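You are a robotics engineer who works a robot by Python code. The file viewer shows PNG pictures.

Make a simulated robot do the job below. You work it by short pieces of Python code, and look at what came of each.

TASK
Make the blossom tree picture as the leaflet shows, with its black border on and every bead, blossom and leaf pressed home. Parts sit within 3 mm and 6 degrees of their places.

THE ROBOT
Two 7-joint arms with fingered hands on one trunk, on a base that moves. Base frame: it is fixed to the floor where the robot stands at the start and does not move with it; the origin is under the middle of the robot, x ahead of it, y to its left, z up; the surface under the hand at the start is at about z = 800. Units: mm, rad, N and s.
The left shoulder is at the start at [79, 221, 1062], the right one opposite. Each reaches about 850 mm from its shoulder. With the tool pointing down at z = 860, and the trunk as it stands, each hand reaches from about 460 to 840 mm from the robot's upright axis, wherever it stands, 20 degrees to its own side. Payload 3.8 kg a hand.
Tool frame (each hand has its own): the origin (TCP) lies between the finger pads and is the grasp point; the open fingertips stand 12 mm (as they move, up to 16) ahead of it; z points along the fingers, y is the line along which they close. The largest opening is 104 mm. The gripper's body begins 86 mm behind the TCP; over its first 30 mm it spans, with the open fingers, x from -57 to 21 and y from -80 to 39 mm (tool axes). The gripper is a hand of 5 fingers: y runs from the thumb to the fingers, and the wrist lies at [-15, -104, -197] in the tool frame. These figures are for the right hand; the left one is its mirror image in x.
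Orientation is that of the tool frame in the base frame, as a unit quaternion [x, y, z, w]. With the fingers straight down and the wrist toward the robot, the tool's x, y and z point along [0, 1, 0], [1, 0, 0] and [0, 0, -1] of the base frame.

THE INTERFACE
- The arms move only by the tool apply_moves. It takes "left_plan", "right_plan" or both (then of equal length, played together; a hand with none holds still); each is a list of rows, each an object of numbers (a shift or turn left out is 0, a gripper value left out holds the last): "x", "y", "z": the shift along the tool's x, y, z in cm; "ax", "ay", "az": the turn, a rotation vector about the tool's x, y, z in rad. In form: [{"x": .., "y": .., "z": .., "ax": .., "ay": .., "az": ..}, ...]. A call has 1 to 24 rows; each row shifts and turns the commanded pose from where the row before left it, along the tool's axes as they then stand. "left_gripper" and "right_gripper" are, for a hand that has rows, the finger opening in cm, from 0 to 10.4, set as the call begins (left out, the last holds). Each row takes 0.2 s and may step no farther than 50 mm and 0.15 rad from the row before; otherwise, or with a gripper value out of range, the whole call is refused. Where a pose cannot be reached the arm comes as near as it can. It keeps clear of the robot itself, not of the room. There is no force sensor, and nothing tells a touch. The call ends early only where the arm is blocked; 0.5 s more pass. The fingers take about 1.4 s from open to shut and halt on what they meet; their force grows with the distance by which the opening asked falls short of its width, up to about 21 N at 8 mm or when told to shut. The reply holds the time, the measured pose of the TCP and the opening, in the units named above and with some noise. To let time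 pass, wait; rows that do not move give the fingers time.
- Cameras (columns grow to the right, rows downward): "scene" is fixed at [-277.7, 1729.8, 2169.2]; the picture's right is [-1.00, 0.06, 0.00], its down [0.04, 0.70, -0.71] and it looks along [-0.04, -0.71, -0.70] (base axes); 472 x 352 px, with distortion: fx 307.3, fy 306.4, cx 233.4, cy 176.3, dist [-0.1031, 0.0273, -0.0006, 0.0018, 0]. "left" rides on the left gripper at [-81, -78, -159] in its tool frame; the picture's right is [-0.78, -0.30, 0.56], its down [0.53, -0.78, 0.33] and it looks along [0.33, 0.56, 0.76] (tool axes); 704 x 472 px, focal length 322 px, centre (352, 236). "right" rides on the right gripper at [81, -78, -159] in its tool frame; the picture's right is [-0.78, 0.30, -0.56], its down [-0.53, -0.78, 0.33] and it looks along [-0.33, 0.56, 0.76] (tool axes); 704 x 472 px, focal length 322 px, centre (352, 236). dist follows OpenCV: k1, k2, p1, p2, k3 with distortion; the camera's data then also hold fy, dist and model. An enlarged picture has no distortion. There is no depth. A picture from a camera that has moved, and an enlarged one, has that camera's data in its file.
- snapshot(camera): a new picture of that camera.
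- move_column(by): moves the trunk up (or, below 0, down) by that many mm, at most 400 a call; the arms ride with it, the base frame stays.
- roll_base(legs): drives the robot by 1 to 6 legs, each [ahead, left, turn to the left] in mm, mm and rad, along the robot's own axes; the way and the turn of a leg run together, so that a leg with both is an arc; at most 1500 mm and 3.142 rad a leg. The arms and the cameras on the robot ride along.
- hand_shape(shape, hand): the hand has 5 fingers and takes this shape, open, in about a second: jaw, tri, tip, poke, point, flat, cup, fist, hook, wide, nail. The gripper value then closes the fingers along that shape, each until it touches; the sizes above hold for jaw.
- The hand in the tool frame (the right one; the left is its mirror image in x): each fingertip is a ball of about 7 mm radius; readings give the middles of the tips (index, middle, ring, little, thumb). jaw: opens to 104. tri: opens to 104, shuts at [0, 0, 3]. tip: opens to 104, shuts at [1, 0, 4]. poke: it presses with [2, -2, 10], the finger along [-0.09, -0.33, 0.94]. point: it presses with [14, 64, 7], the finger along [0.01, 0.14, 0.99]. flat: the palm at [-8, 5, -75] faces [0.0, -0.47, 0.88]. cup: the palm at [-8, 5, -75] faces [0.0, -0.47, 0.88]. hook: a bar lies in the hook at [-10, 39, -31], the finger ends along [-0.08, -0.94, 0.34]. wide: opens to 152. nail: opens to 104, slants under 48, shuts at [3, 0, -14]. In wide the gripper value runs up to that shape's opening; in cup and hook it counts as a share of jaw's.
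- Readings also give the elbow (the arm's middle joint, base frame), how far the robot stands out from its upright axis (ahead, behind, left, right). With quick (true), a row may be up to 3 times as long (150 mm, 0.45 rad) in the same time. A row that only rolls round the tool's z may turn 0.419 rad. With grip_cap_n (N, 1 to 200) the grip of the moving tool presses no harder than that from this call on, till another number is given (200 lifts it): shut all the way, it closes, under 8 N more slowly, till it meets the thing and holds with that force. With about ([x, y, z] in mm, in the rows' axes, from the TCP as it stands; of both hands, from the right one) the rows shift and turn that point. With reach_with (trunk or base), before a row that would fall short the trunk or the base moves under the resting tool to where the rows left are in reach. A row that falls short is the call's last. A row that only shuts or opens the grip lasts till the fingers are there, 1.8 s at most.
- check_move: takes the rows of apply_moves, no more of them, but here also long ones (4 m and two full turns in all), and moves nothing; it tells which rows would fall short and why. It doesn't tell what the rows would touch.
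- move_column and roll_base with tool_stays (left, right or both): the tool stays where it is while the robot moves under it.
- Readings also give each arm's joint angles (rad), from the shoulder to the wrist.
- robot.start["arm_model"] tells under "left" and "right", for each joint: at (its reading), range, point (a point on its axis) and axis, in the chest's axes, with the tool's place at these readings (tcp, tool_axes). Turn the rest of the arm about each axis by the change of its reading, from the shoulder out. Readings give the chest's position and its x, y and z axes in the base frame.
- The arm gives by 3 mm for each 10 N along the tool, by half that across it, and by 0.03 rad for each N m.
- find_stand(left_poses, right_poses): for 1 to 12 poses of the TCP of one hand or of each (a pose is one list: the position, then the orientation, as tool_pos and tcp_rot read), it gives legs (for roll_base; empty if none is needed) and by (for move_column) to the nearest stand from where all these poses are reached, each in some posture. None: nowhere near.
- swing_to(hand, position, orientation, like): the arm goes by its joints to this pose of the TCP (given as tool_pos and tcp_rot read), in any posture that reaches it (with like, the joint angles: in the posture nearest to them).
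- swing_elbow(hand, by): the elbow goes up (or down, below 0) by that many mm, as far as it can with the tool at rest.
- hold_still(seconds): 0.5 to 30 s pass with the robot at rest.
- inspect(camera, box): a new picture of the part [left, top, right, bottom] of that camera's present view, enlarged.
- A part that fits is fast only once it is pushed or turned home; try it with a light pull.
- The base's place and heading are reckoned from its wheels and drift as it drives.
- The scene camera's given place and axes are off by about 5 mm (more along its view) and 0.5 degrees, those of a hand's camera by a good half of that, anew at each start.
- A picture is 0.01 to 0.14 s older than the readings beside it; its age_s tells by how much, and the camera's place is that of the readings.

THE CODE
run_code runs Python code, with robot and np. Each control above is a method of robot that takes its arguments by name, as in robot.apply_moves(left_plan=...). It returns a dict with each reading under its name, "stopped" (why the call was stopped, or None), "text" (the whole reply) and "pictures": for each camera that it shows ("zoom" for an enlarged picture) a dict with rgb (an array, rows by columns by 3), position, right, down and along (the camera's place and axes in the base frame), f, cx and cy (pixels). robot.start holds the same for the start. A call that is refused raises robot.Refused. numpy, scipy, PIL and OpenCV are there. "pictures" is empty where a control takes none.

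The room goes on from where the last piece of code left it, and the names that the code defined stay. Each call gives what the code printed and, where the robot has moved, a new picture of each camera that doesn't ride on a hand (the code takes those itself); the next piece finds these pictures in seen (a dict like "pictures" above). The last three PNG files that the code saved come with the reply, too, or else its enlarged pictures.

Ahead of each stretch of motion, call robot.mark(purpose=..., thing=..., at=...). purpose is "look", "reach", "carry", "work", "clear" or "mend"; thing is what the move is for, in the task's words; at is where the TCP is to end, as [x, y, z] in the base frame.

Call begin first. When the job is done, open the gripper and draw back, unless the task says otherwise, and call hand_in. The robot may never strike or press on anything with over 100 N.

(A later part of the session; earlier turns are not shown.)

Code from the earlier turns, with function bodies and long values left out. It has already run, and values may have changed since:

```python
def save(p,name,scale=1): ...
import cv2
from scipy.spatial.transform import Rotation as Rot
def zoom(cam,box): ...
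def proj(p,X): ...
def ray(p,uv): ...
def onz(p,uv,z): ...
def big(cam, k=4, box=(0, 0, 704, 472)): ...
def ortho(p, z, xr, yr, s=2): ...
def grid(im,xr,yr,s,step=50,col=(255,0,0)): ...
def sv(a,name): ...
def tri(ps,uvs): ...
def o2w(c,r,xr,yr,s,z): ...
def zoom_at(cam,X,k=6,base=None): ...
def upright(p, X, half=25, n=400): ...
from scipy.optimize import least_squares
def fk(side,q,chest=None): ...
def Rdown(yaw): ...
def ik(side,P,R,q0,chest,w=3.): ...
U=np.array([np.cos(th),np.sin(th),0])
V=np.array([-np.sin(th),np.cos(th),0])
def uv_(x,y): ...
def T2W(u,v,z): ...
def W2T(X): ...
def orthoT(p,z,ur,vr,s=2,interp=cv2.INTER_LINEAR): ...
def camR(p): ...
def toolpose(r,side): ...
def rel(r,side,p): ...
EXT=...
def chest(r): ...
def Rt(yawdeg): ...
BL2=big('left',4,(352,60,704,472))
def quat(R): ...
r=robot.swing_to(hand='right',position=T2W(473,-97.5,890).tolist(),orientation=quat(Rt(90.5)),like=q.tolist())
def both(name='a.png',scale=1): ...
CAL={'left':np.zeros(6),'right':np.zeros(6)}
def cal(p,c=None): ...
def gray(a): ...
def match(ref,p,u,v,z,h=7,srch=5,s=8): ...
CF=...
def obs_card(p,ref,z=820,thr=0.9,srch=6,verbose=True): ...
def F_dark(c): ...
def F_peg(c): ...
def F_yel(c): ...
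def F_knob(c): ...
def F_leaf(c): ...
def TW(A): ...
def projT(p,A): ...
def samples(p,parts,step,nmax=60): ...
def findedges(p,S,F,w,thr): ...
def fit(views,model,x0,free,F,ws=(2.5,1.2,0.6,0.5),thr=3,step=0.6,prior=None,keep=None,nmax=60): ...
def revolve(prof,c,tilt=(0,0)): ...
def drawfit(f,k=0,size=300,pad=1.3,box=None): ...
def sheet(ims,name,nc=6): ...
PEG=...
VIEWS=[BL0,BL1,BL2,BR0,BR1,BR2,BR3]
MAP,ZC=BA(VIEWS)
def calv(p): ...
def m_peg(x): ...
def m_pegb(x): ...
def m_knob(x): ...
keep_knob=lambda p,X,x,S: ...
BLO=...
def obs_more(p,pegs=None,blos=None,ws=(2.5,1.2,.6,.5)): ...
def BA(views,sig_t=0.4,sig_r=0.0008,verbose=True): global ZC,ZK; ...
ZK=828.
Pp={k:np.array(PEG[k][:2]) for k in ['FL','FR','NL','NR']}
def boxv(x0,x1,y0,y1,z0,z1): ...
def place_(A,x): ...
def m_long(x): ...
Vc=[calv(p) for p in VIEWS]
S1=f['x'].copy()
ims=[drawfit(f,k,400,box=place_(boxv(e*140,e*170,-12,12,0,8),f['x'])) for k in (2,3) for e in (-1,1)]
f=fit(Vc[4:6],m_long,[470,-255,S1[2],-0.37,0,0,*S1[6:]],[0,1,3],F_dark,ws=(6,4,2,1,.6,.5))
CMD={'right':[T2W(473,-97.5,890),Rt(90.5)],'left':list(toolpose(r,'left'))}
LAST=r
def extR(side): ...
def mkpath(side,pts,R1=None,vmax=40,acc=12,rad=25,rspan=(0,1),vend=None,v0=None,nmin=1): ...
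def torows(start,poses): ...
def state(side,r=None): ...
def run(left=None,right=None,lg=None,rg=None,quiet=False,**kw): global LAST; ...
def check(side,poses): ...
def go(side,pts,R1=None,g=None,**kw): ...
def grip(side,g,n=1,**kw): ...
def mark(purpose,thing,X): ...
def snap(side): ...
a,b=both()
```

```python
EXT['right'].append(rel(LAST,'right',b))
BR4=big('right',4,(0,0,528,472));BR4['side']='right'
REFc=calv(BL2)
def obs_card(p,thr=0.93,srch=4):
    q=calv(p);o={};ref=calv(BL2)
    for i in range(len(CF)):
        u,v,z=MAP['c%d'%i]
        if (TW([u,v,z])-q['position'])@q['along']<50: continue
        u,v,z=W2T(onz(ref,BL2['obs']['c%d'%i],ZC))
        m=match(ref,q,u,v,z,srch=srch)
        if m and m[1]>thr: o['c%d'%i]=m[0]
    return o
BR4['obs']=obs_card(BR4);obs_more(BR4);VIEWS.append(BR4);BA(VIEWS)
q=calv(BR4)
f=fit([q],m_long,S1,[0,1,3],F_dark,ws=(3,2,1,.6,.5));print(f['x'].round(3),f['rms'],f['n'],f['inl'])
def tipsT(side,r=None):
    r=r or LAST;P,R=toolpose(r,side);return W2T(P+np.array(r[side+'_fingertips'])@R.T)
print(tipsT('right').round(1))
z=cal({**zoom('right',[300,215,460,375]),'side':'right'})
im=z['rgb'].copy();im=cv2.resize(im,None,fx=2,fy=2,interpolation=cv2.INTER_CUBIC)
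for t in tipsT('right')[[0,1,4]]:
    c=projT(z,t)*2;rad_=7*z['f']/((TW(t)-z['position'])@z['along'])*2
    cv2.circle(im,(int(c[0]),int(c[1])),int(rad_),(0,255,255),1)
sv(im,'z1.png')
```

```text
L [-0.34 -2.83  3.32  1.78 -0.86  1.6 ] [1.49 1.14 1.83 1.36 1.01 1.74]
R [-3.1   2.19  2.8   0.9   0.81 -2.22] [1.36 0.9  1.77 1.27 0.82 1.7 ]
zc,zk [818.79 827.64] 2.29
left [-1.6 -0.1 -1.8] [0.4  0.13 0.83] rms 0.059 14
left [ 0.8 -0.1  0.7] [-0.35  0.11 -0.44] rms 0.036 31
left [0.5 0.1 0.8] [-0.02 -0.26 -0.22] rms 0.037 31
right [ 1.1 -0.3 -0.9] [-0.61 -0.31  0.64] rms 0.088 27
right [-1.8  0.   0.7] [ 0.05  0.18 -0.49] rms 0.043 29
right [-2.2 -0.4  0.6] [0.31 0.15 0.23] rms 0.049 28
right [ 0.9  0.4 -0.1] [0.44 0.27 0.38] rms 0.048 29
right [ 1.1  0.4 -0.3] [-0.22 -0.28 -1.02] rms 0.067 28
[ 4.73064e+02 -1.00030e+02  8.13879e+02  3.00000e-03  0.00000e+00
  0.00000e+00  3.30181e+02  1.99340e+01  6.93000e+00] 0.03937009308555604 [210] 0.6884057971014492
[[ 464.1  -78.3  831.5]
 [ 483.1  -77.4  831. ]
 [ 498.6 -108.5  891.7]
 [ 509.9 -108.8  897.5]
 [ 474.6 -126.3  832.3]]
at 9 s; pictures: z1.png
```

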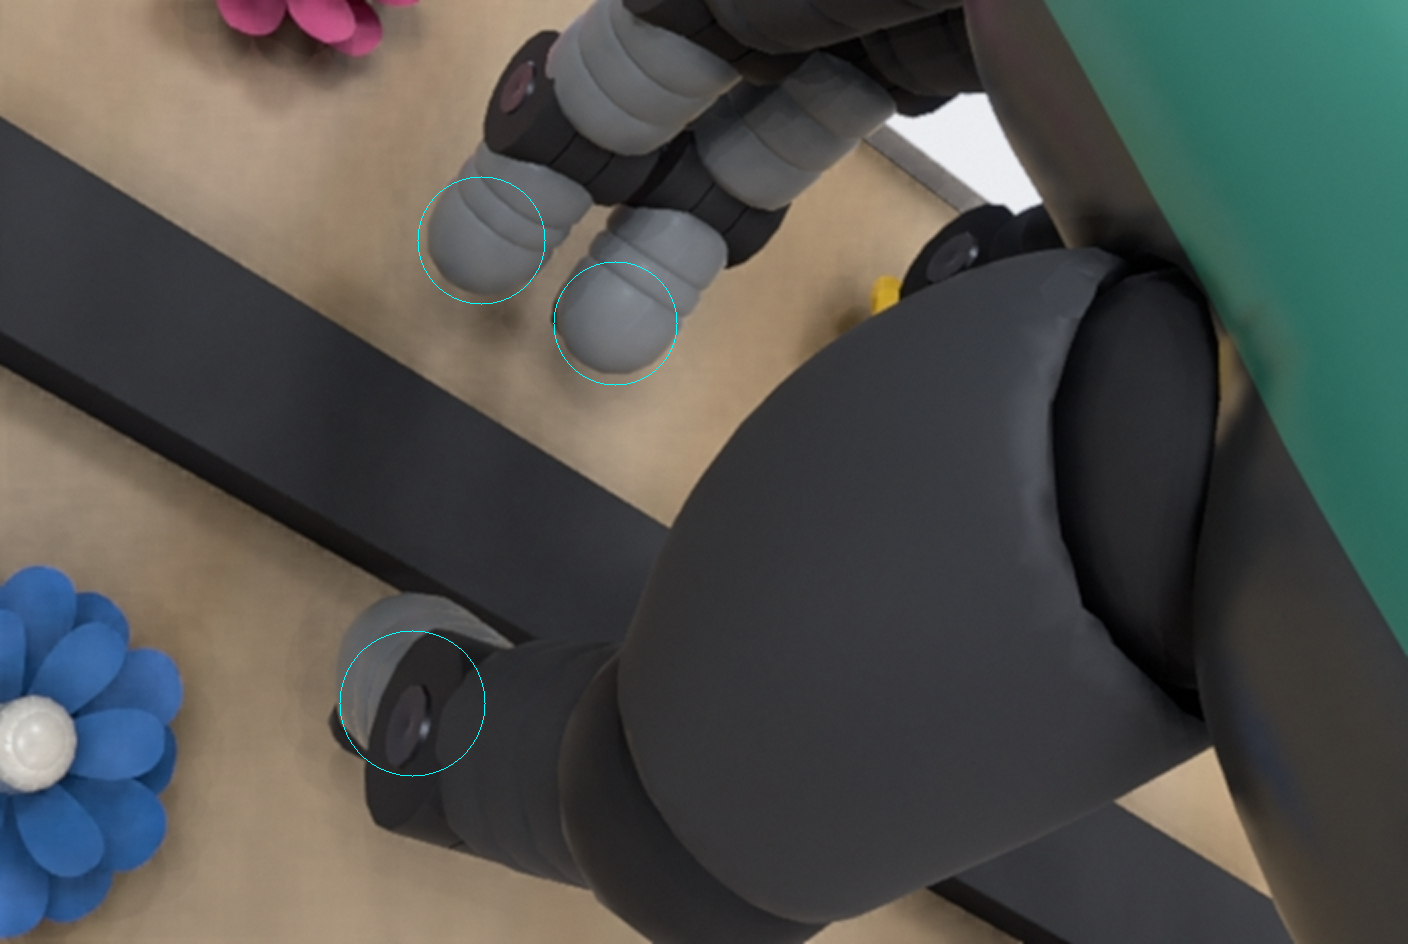

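```python
mark('reach','long black border strip',[472.5,-100,825])
go('right',[[471.6,-99.6,825.3]],Rt(90.0),vmax=5,acc=4)
print(LAST['right_fingertips']);print(tipsT('right').round(1))
z=zoom('right',[300,215,460,375]);save(z,'z1.png',1)
```

```text
right t=10.4 T=[472.81 -99.06 823.9 ] err=[ 1.21  0.54 -1.4 ] rot_err(mrad)=[ 1.   6.2 -0. ] w=33.6 stop=None n 3
[[9.6, 24.2, 4.6], [-9.7, 23.8, 4.0], [-24.6, -7.5, -56.7], [-35.9, -7.9, -62.5], [-0.7, -25.0, 2.8]]
[[ 463.2  -74.9  819.4]
 [ 482.5  -75.3  819.9]
 [ 497.8 -106.6  880.4]
 [ 509.1 -107.   886.2]
 [ 473.5 -124.1  821.1]]
at 10 s; pictures: scene, z1.png
```

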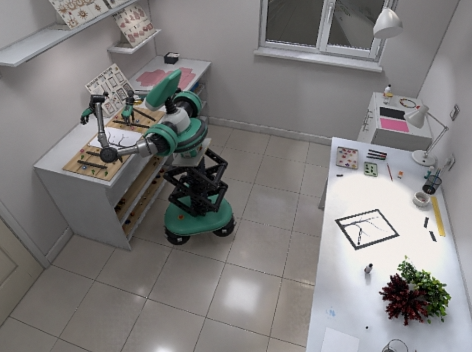

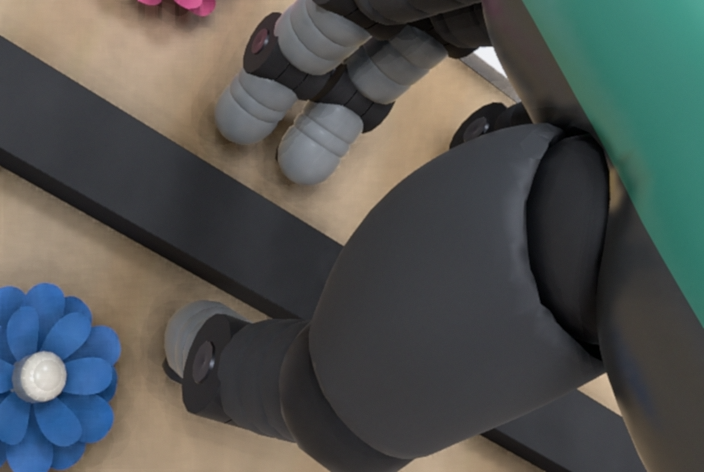

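```python
grip('right',13)
print(LAST['right_fingertips'])
def tiles(side,Xs,k=4):
    base=snap(side);out=[]
    for X in Xs:
        z=zoom_at(side,TW(X),k,cal(base));z['side']=side;out.append(z)
    return out
BR5=big('right',4,(0,0,528,472));BR5['side']='right'
BR5['obs']=obs_card(BR5);obs_more(BR5);VIEWS.append(BR5);BA(VIEWS)
q=calv(BR5)
f=fit([q],m_long,[*S1[:2],ZC-5.7,*S1[3:]],[0,1,2,3,4],F_dark,ws=(4,3,2,1,.6,.5));print(f['x'].round(3),f['rms'],f['n'],f['inl'])
sv(np.hstack([drawfit(f,0,700,pad=1.1),drawfit(f,0,700,box=place_(boxv(-30,30,-25,25,0,8),f['x']))]),'z1.png')
```

```text
right t=11.7 T=[471.79 -98.25 827.7 ] err=[0.19 1.35 2.4 ] rot_err(mrad)=[ 2.   0.3 -2. ] w=13.6 stop=None n 1
[[7.2, 8.7, 3.7], [-9.7, 11.9, 2.7], [-24.3, -7.4, -59.6], [-35.9, -8.1, -66.5], [1.2, -10.1, 1.6]]
L [-0.22 -2.7   3.13  1.88 -0.96  1.64] [1.48 1.11 1.82 1.34 1.   1.73]
R [-3.22  2.62  2.44  0.86  0.55 -2.17] [1.33 0.88 1.75 1.26 0.81 1.7 ]
zc,zk [819.21 828.06] 2.27
left [-1.6  0.  -1.9] [0.43 0.19 0.81] rms 0.059 14
left [ 0.8 -0.1  0.7] [-0.36  0.08 -0.43] rms 0.038 31
left [0.5 0.  0.8] [-0.03 -0.29 -0.21] rms 0.038 31
right [ 1.1 -0.5 -0.7] [-0.61 -0.25  0.59] rms 0.088 27
right [-1.7 -0.2  1. ] [ 0.05  0.15 -0.49] rms 0.044 29
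right [-2.1 -0.7  0.9] [0.31 0.12 0.23] rms 0.05 28
right [ 0.9 -0.   0.2] [0.75 0.37 0.31] rms 0.047 29
right [ 1.2  0.  -0.1] [ 0.11 -0.19 -1.12] rms 0.065 28
right [-0.2  2.1 -1.4] [-0.61 -0.19  0.12] rms 0.059 28
[ 4.73714e+02 -1.00387e+02  8.14243e+02  4.00000e-03  5.00000e-03
  0.00000e+00  3.30181e+02  1.99340e+01  6.93000e+00] 0.018613644068695572 [197] 0.6931407942238267
at 12 s; pictures: scene, z1.png
```

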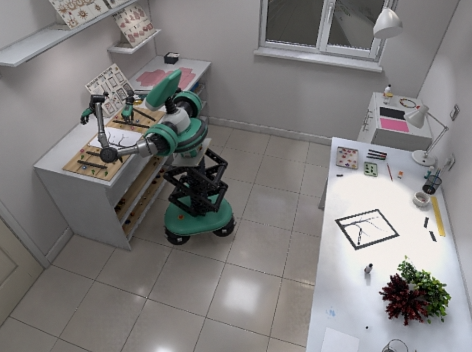

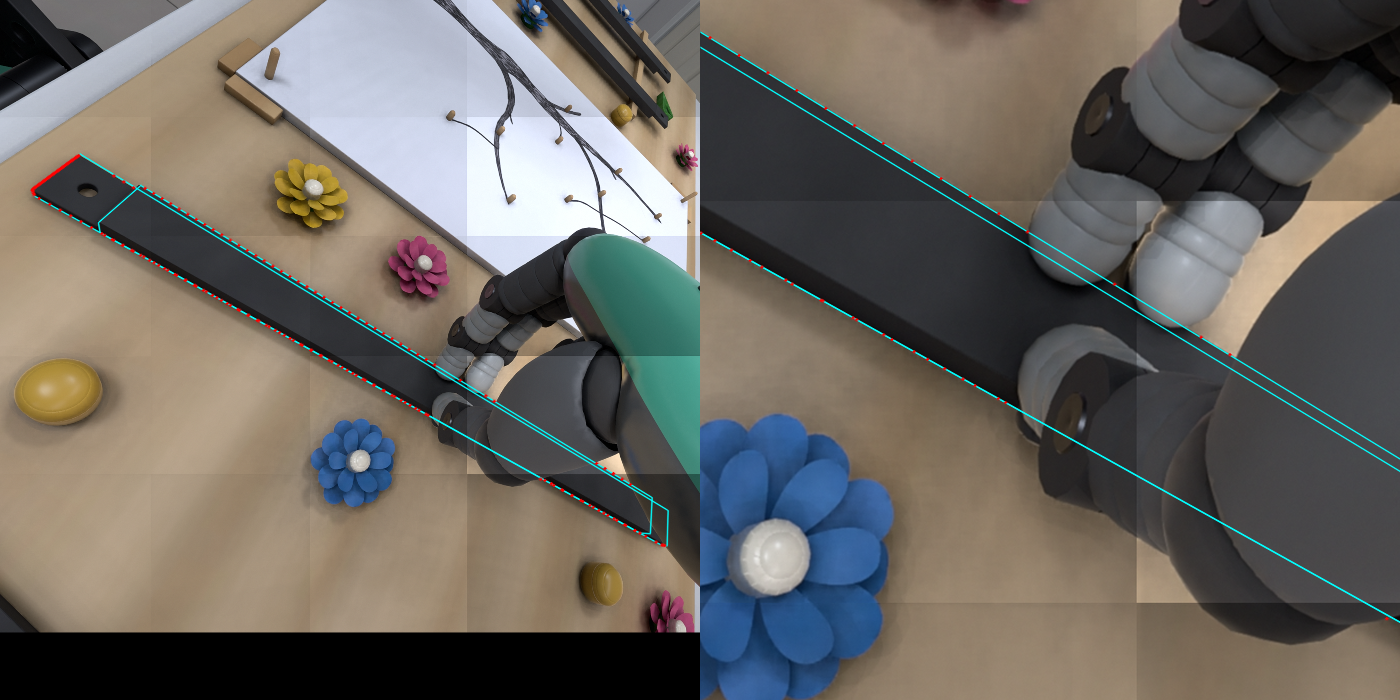

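```python
z=zoom('right',[310,225,427,303]);save(z,'z2.png',1.5)
mark('mend','long black border strip',[472.5,-100,821])
P0,R0_=CMD['right']
run(right=[(TW([471.8,-100.0,827]),R0_),(TW([471.8,-100.2,827]),R0_),(TW([471.8,-100.4,824.5]),R0_),(TW([471.8,-100.4,822]),R0_)],rg=32)
print(LAST['right_fingertips']);print(tipsT('right').round(1))
z=zoom('right',[300,215,460,375]);save(z,'z1.png',1.5)
```

```text
right t=13.0 T=[472.25 -99.89 823.  ] err=[0.45 0.51 1.  ] rot_err(mrad)=[-0.3  2.  -0. ] w=33.3 stop=None n 4
[[9.3, 22.9, 4.5], [-9.8, 23.0, 4.2], [-25.2, -6.5, -56.1], [-36.2, -7.8, -62.4], [-0.2, -23.8, 1.9]]
[[ 462.9  -77.   818.5]
 [ 482.   -76.9  818.8]
 [ 497.6 -106.4  879.1]
 [ 508.6 -107.7  885.3]
 [ 472.4 -123.7  821.1]]
at 13 s; pictures: scene, z2.png, z1.png
```

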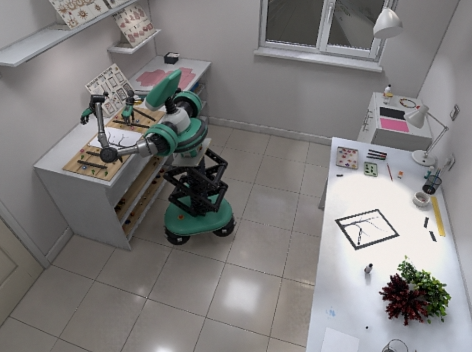

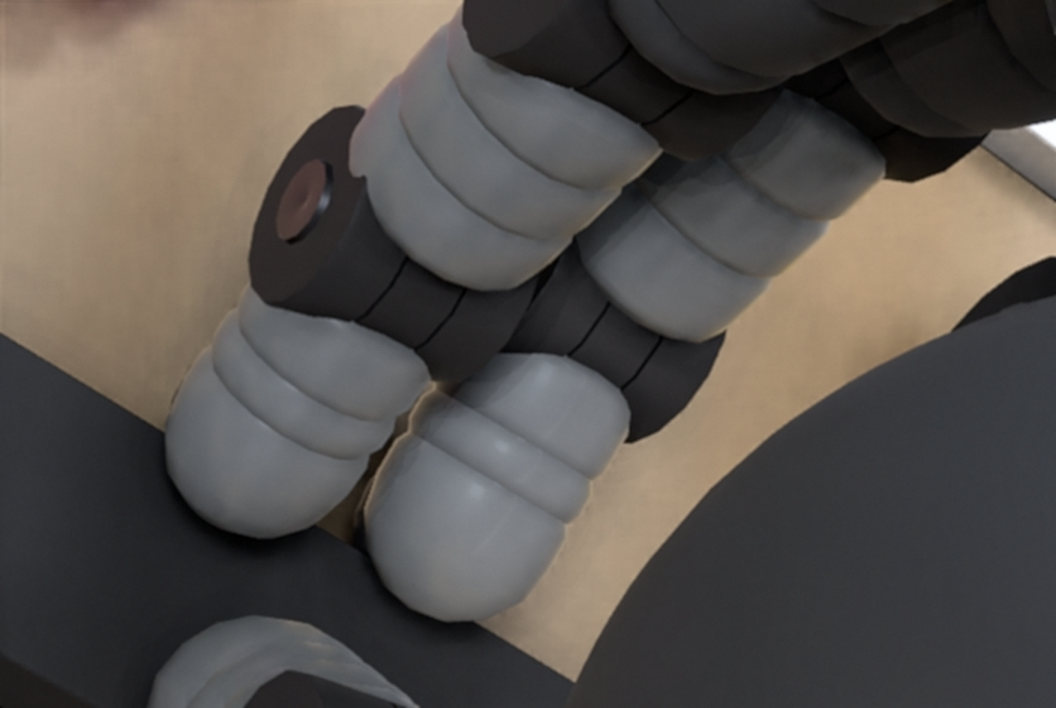

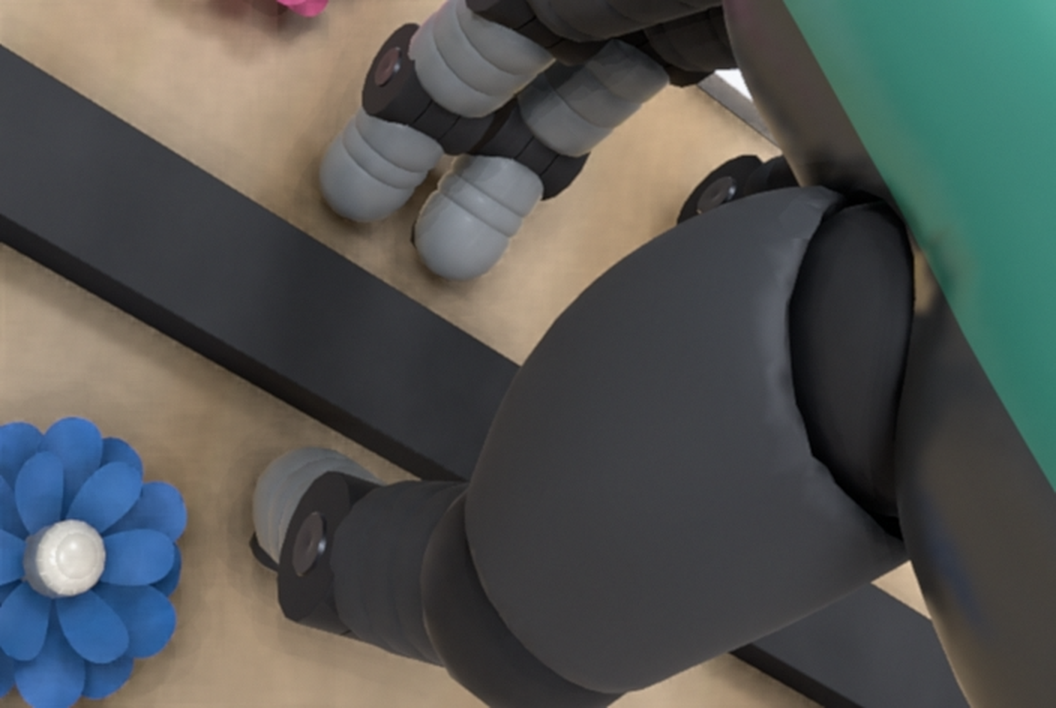

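```python
sc=robot.snapshot(camera='scene')['pictures']['scene']
X=TW([472,-100,825])
z=zoom_at('scene',X,6,sc);u=upright(z,X,60,900);print(u['elev'])
sv(u['rgb'],'z1.png')
BR6=big('right',4,(0,0,528,472));BR6['side']='right'
BR6['obs']=obs_card(BR6);obs_more(BR6);VIEWS.append(BR6);BA(VIEWS)
q=calv(BR6)
f=fit([q],m_long,[*S1[:2],ZC-5.7,*S1[3:]],[0,1,3],F_dark,ws=(4,3,2,1,.6,.5));print(f['x'].round(3),f['rms'],f['n'],f['inl'])
```

```text
32.68038294106289
L [-0.33 -2.67  3.02  1.65 -0.84  1.81] [1.47 1.11 1.82 1.33 0.99 1.73]
R [-3.44  2.51  2.41  0.89  0.54 -2.17] [1.32 0.86 1.75 1.26 0.8  1.7 ]
zc,zk [818.77 827.63] 2.26
left [-1.5  0.  -1.9] [0.41 0.15 0.87] rms 0.06 14
left [ 0.8 -0.1  0.7] [-0.35  0.1  -0.44] rms 0.04 31
left [0.5 0.  0.8] [-0.02 -0.27 -0.23] rms 0.04 31
right [ 1.4 -0.5 -0.8] [-0.6  -0.32  0.67] rms 0.089 27
right [-1.5 -0.2  0.8] [ 0.05  0.18 -0.49] rms 0.045 29
right [-1.8 -0.7  0.8] [0.31 0.15 0.23] rms 0.052 28
right [1.2 0.  0.1] [0.64 0.56 0.45] rms 0.046 29
right [ 1.5  0.1 -0.2] [-0.03  0.03 -0.94] rms 0.063 28
right [ 0.1  2.2 -1.5] [-0.77  0.02  0.3 ] rms 0.056 28
right [-1.3 -0.1  0.6] [ 0.3  -0.67 -0.42] rms 0.056 27
[ 4.72938e+02 -1.00095e+02  8.13073e+02  2.00000e-03  0.00000e+00
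  0.00000e+00  3.30181e+02  1.99340e+01  6.93000e+00] 0.03961635380267829 [204] 0.703971119133574
at 13 s; pictures: z1.png
```

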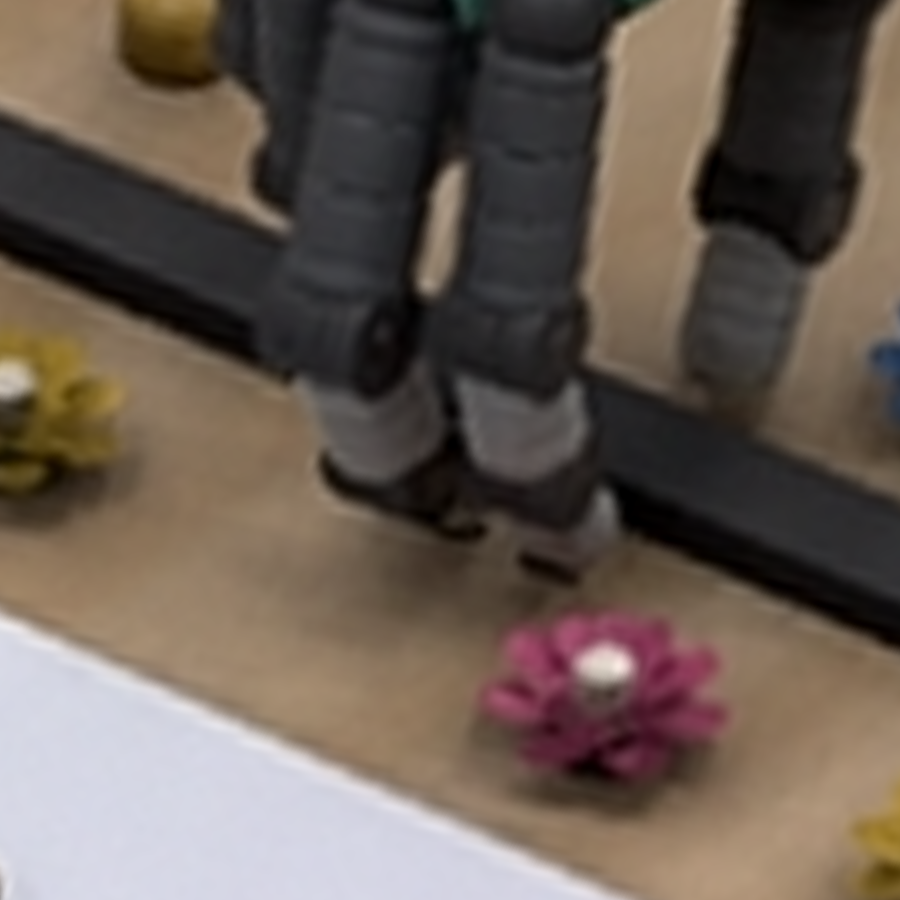

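```python
run(right=[(TW([471.8,-100.4,820]),R0_)])
print(LAST['right_fingertips']);print(tipsT('right').round(1))
b=snap('right');print(W2T(b['position']),W2T(BR6['position']))
```

```text
right t=13.4 T=[472.31 -99.77 822.9 ] err=[0.51 0.63 2.9 ] rot_err(mrad)=[-0.3  2.  -0. ] w=33.8 stop=None n 1
[[9.3, 22.9, 4.5], [-9.8, 23.0, 4.2], [-25.2, -6.5, -56.1], [-35.8, -8.1, -62.4], [-0.2, -23.8, 1.9]]
[[ 463.   -76.9  818.4]
 [ 482.1  -76.8  818.7]
 [ 497.6 -106.2  879. ]
 [ 508.2 -107.8  885.2]
 [ 472.5 -123.6  821. ]]
[ 392.19773498 -178.85730815  981.3       ] [ 392.23029179 -178.95186001  981.4       ]
at 13 s; pictures: scene
```

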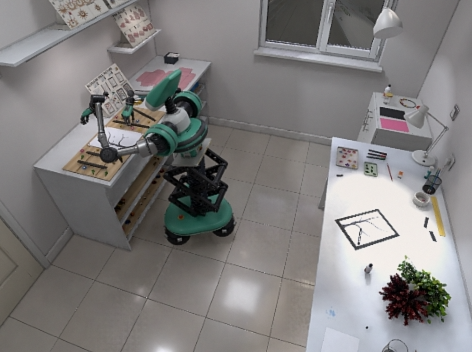

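```python
mark('reach','long black border strip',[472.5,-100,823])
run(right=[(TW([471.8,-100.4,822]),R0_)]*4,rg=10,grip_cap_n=6)
print(LAST['right_fingertips']);print(tipsT('right').round(1))
z=zoom('right',[310,225,427,303]);save(z,'z2.png',1.5)
```

```text
right t=14.7 T=[472.63 -99.45 823.  ] err=[0.83 0.95 1.  ] rot_err(mrad)=[-0.3  2.  -0. ] w=18.3 stop=None n 4
[[9.1, 15.1, 3.7], [-7.8, 15.9, 2.9], [-24.9, -6.7, -62.2], [-35.8, -7.8, -67.7], [-0.3, -17.0, 2.7]]
[[ 463.5  -84.3  819.3]
 [ 480.4  -83.5  820.1]
 [ 497.6 -106.1  885.2]
 [ 508.6 -107.2  890.6]
 [ 472.9 -116.4  820.3]]
at 15 s; pictures: scene, z2.png
```

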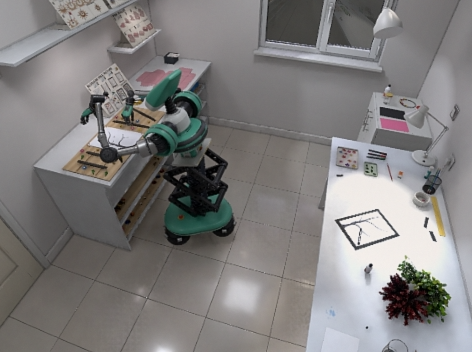

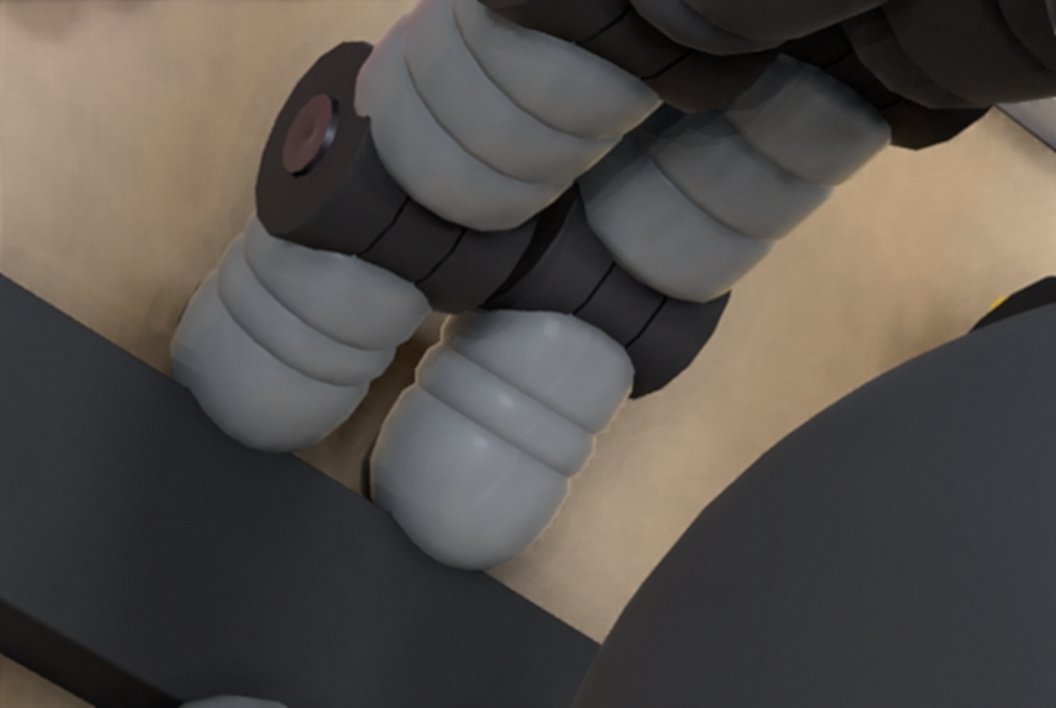

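```python
mark('carry','long black border strip',[485,207,853])
run(right=[(TW([471.8,-100.4,z_]),R0_) for z_ in (826,832,840,848,855)])
print(LAST['right_fingertips'])
a,b=both()
z=zoom_at('scene',TW([472,-100,840]),4,sc);save(z,'z1.png',2)
```

```text
right t=16.2 T=[ 472.08 -101.85  855.2 ] err=[ 0.28 -1.45  0.2 ] rot_err(mrad)=[-0.3  2.  -0. ] w=18.1 stop=None n 5
[[8.5, 15.1, 3.4], [-8.7, 16.5, 3.4], [-25.2, -4.8, -64.6], [-37.4, -5.6, -69.5], [-0.3, -17.0, 2.7]]
at 16 s; pictures: scene, a.png, z1.png
```

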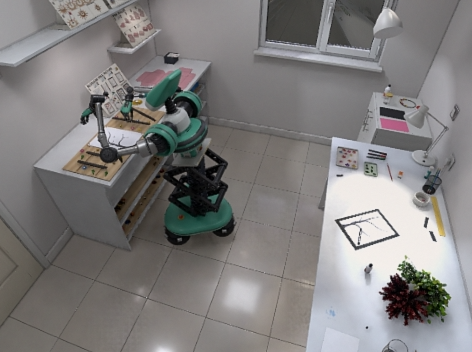

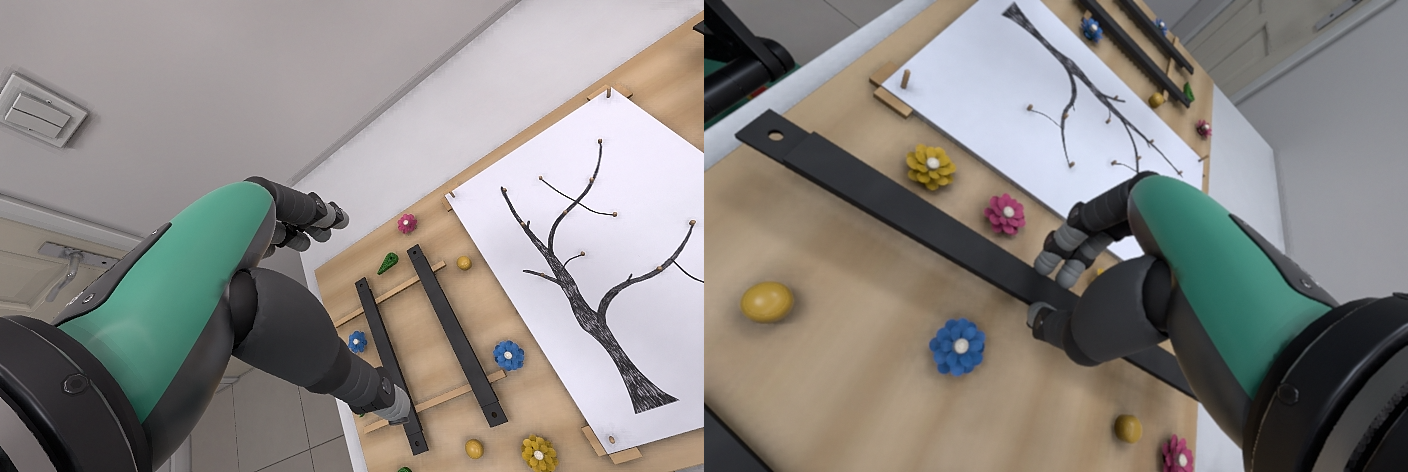

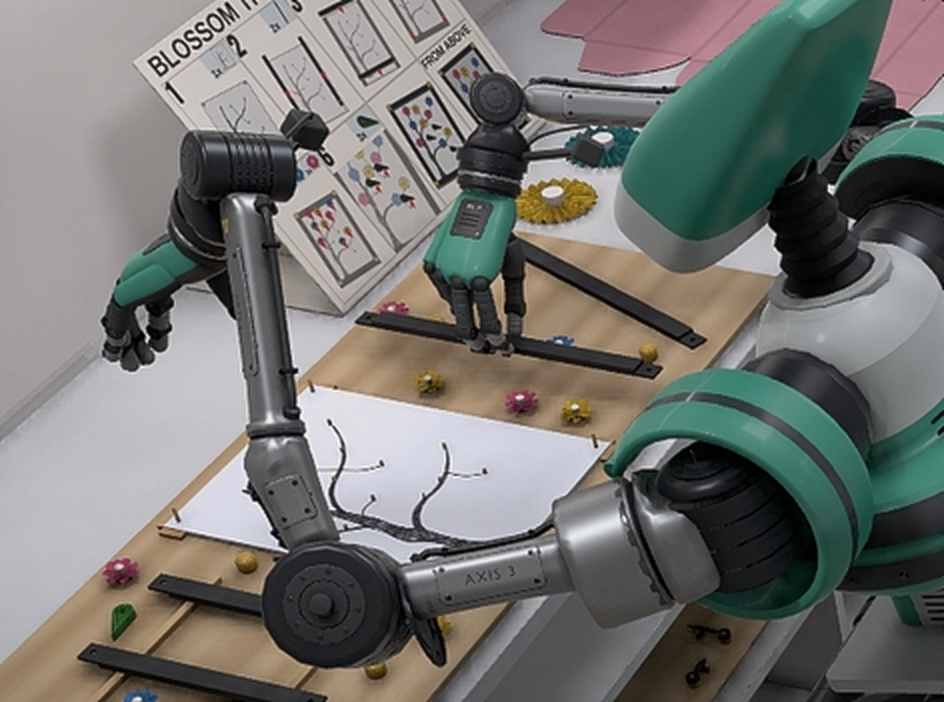

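```python
def localize(p,sig_t=0.45,sig_r=0.0012,more=True,show=True,**kw):
    p['obs']=obs_card(p)
    if more: obs_more(p,**kw)
    ks=[k for k in p['obs'] if k in MAP]
    if not ks: print('no marks');p['dv']=np.zeros(6);return calv(p)
    W=TW(np.array([MAP[k] for k in ks]));uv=np.array([p['obs'][k] for k in ks])
    def res(d):
        q=cal(p,CAL[p['side']]+d)
        return np.r_[((proj(q,W)-uv)*(((W-q['position'])@q['along'])/q['f'])[:,None]).ravel()/0.08,d/np.array([sig_r]*3+[sig_t]*3)]
    s=least_squares(res,np.zeros(6),loss='soft_l1',f_scale=2,x_scale='jac');p['dv']=s.x
    if show: print(p['side'],'loc n',len(ks),(s.x[:3]*1e3).round(1),s.x[3:].round(2),'rms',(0.08*np.sqrt((s.fun[:-6]**2).mean())).round(3))
    return calv(p)
def BIG(side,k=4,box=None):
    p=big(side,k,box or ((0,0,528,472) if side=='right' else (176,0,704,472)));p['side']=side
    EXT[side].append(rel(LAST,side,p));return p
def truetool(p):
    # tool pose (world) as the localized camera implies it
    side=p['side'];q=calv(p);c=CAL[side];Re,te=extR(side)
    Rc=camR(q)@Rot.from_rotvec(c[:3]).as_matrix().T;pc=q['position']-Rc@c[3:]
    R=Rc@Re.T;return pc-R@te,R
MT=np.stack([U,V,[0,0,1.]],1)
def objpose(x): return TW(x[:3]),MT@Rot.from_euler('ZYX',x[3:6]).as_matrix()
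def objx(P,R): return np.r_[W2T(P),Rot.from_matrix(MT.T@R).as_euler('ZYX')]
B=BIG('right');q=localize(B);VIEWS.append(B)
f=fit([q],m_long,[472.5,-102.5,845.3,0.03,0,0,*S1[6:]],[0,1,2,3,4,5],F_dark,ws=(5,3,2,1,.6,.5),prior={2:1.,4:0.02,5:0.03});print(f['x'].round(4),f['rms'],f['n'],f['inl'])
sv(np.hstack([drawfit(f,0,700,pad=1.1),drawfit(f,0,700,box=place_(boxv(-170,-130,-15,15,0,8),f['x']))]),'z1.png')
Pt,Rt_=truetool(B);Po,Ro=objpose(f['x']);INH=(Rt_.T@(Po-Pt),Rt_.T@Ro);print(W2T(Pt),INH[0])
print(check('right',mkpath('right',[[485,207,855]])))
```

```text
right loc n 28 [ 0.8  0.5 -0.6] [-0.   -1.64 -0.27] rms 0.049
[ 4.722619e+02 -1.006463e+02  8.453039e+02 -1.900000e-03 -1.700000e-03
  3.220000e-02  3.301814e+02  1.993410e+01  6.930200e+00] 0.012360544672074723 [193] 0.6787003610108303
[ 471.00321853 -100.71559217  855.3774965 ] [-1.28045118  0.07276787 10.07086155]
['every row is in reach', 'right fingertips at the last pose, as now bent (base frame): [[523.0, 55.0, 851.0], [540.0, 50.0, 852.0], [548.0, 25.0, 920.0], [559.0, 20.0, 925.0], [521.0, 23.0, 852.0]]']
at 16 s; pictures: scene, z1.png
```

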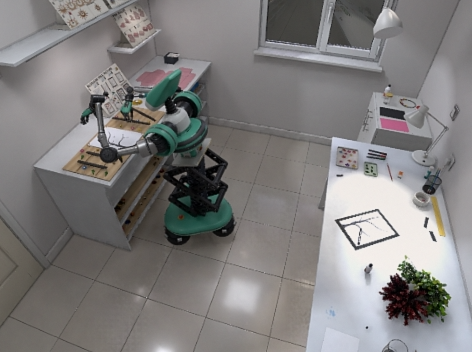

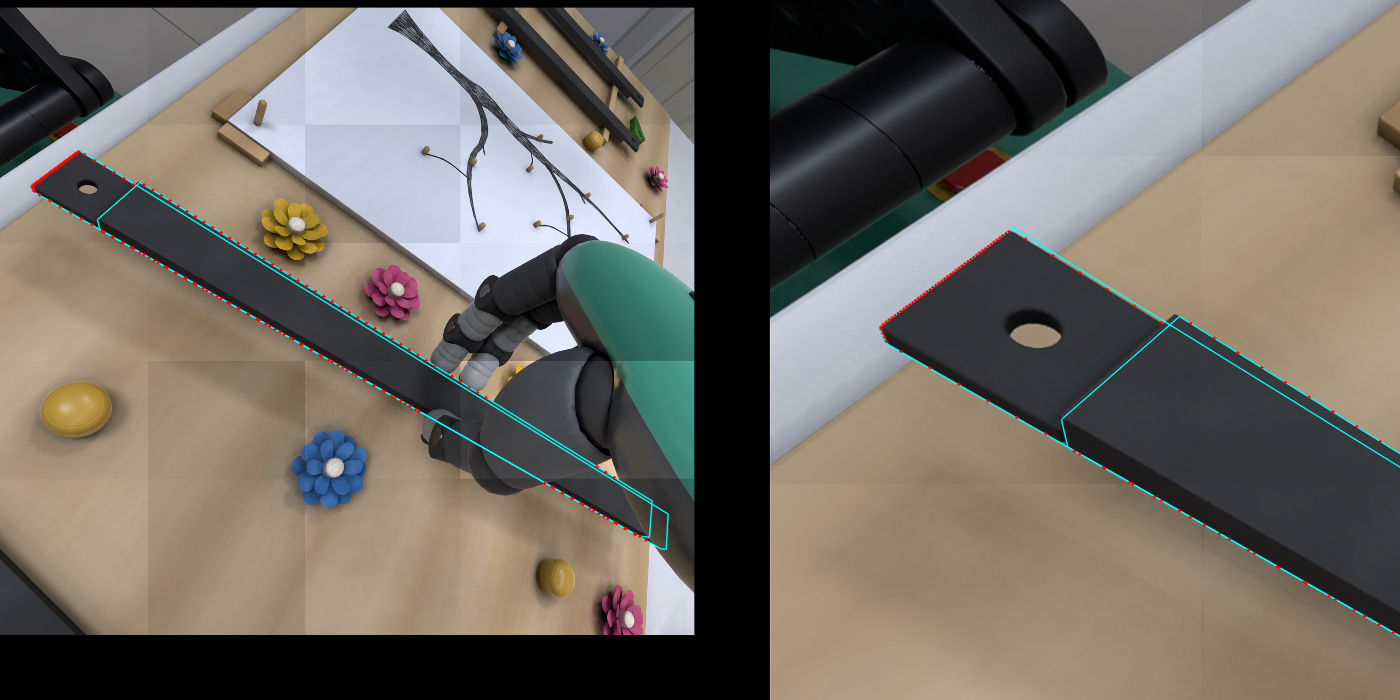

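```python
def tool_for(x,INH):
    Po,Ro=objpose(x);R=Ro@INH[1].T;return Po-R@INH[0],R
def pegpair(a,b,z):
    A,B_=np.array(PEG[a][:2]),np.array(PEG[b][:2]);d=A-B_;return np.array([*(A+B_)/2,z,np.arctan2(d[1],d[0]),0,0])
xt=pegpair('FL','NL',ZC+21);xt[5]=0.02
P1,R1_=tool_for(xt,INH);print(W2T(P1))
mark('carry','long black border strip',W2T(P1))
go('right',[[474,-50,860],[484,160,860],W2T(P1)],R1_,vmax=36,acc=9,rad=60)
a,b=both()
```

```text
[484.32102363 208.14936157 849.84862007]
right t=19.3 T=[485.34 207.94 849.7 ] err=[ 1.02 -0.21 -0.15] rot_err(mrad)=[-0.1 -2.  -2.8] w=9.1 stop=None n 13
at 19 s; pictures: scene, a.png
```

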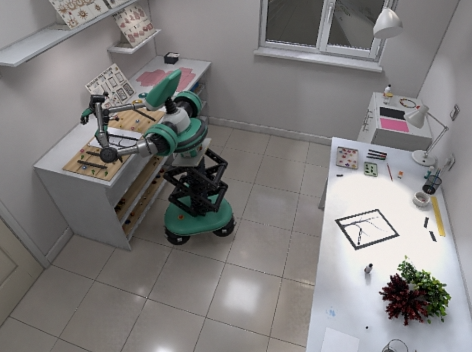

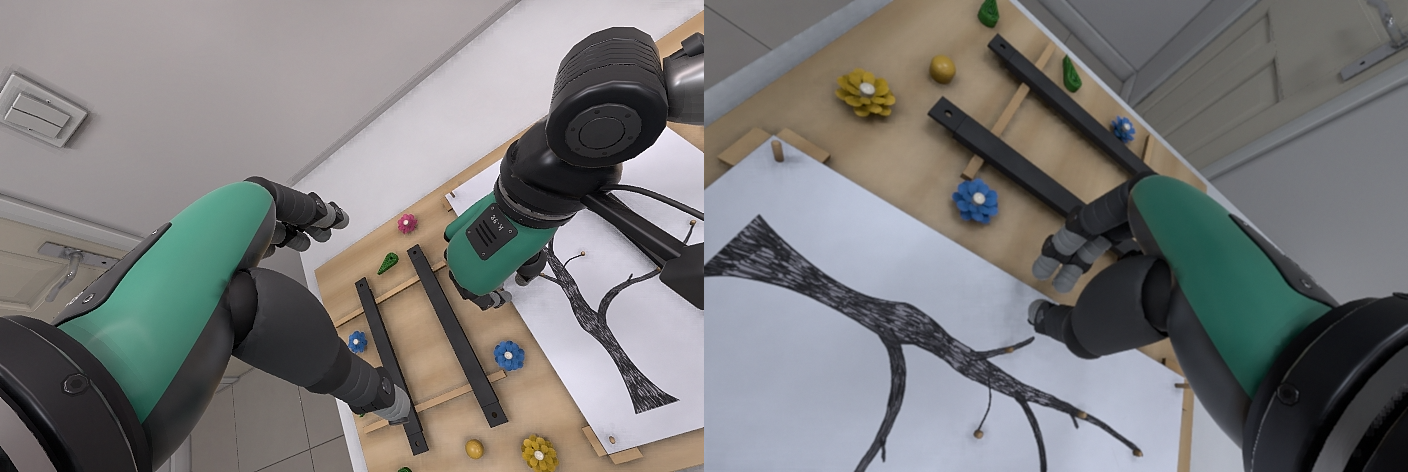

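```python
z=zoom_at('scene',TW([472,-100,840]),4,sc);save(z,'z1.png',2)
S_t=[zoom('scene',bx) for bx in [(90,100,168,158),(105,85,183,143)]]
sv(grid(orthoT(S_t[0],815,(270,700),(-380,270),2),(270,700),(-380,270),2),'o1.png')
```

```text
at 19 s; pictures: z1.png, o1.png
```

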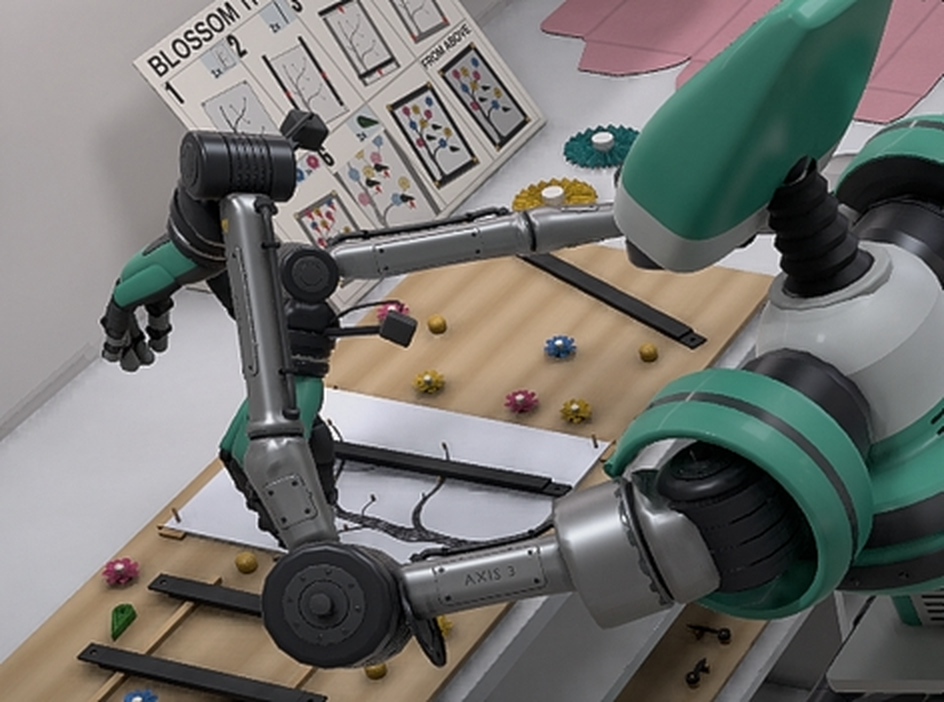

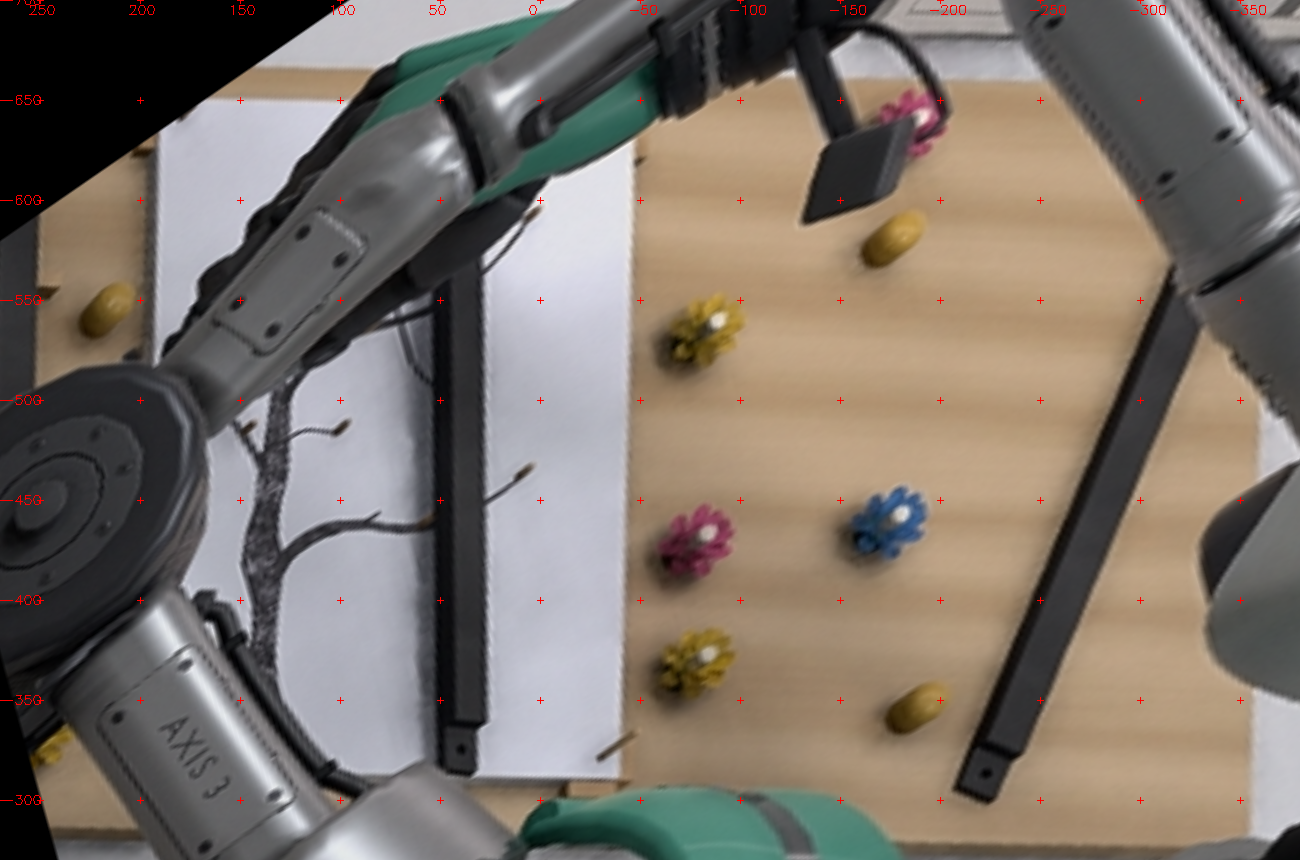

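```python
B=BIG('right');q=localize(B,pegs=['NL','p2','l1','b1','p1','FL'],blos=['blL2','yeL','blL1']);VIEWS.append(B);BR8=B
BLx=BIG('left',4,(440,60,704,472));ql=localize(BLx,pegs=['NL','y3','FL'],blos=['blL2','yeL','pkL'])
sv(grid(orthoT(ql,830,(270,700),(-50,270),2),(270,700),(-50,270),2),'o1.png')
sv(grid(orthoT(q,830,(270,700),(-50,470),2),(270,700),(-50,470),2),'o2.png')
```

```text
right loc n 19 [-0.2  1.2 -0.1] [ 0.68  1.3  -0.45] rms 0.072
left loc n 15 [-1.5  0.4 -3.6] [0.26 0.05 0.17] rms 0.035
at 19 s; pictures: o1.png, o2.png
```

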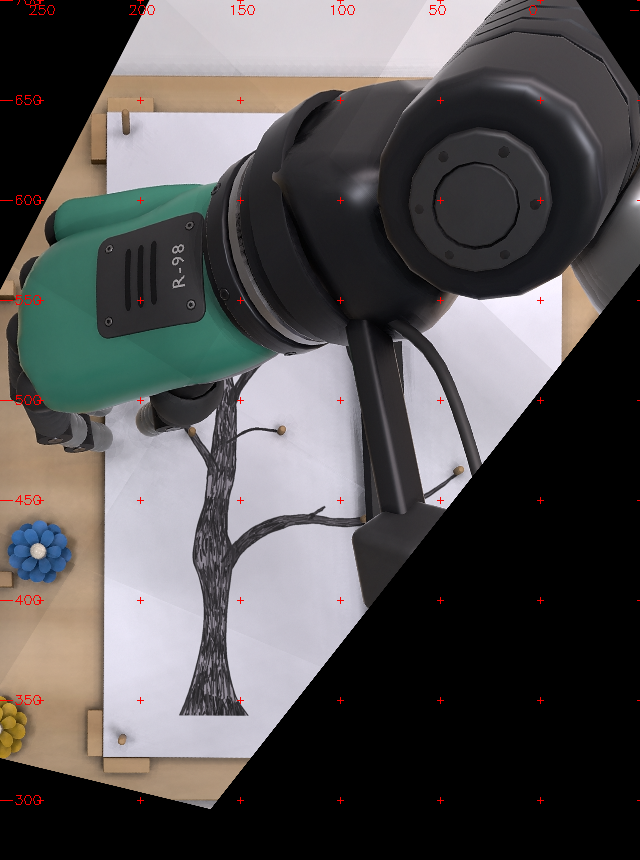

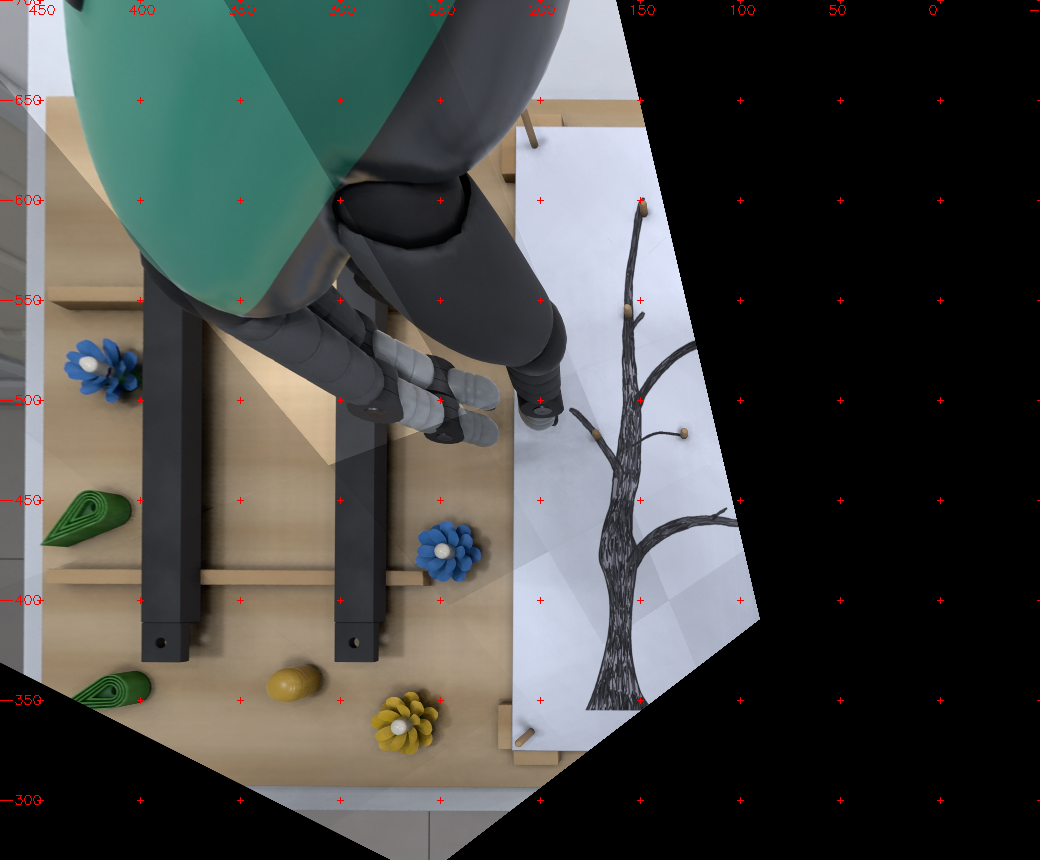

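```python
mark('mend','long black border strip',[482,77,848])
go('right',[[483,120,856],[481,77,850]],Rt(90),g=36,vmax=32,acc=10,rad=40,grip_cap_n=200)
B=BIG('right');q=localize(B,pegs=['NL','p2','l1','b1','p1','FL','y3','y2'],blos=['blL2','yeL','blL1']);VIEWS.append(B)
sv(grid(orthoT(q,830,(270,700),(-50,270),2),(270,700),(-50,270),2),'o2.png')
a,b=both()
```

```text
right t=21.1 T=[481.89  76.67 849.2 ] err=[ 0.89 -0.33 -0.8 ] rot_err(mrad)=[ 0.3 -2.  -0. ] w=32.8 stop=None n 7
right loc n 15 [-0.2  1.3 -1.6] [0.11 1.17 0.42] rms 0.035
at 21 s; pictures: scene, o2.png, a.png
```

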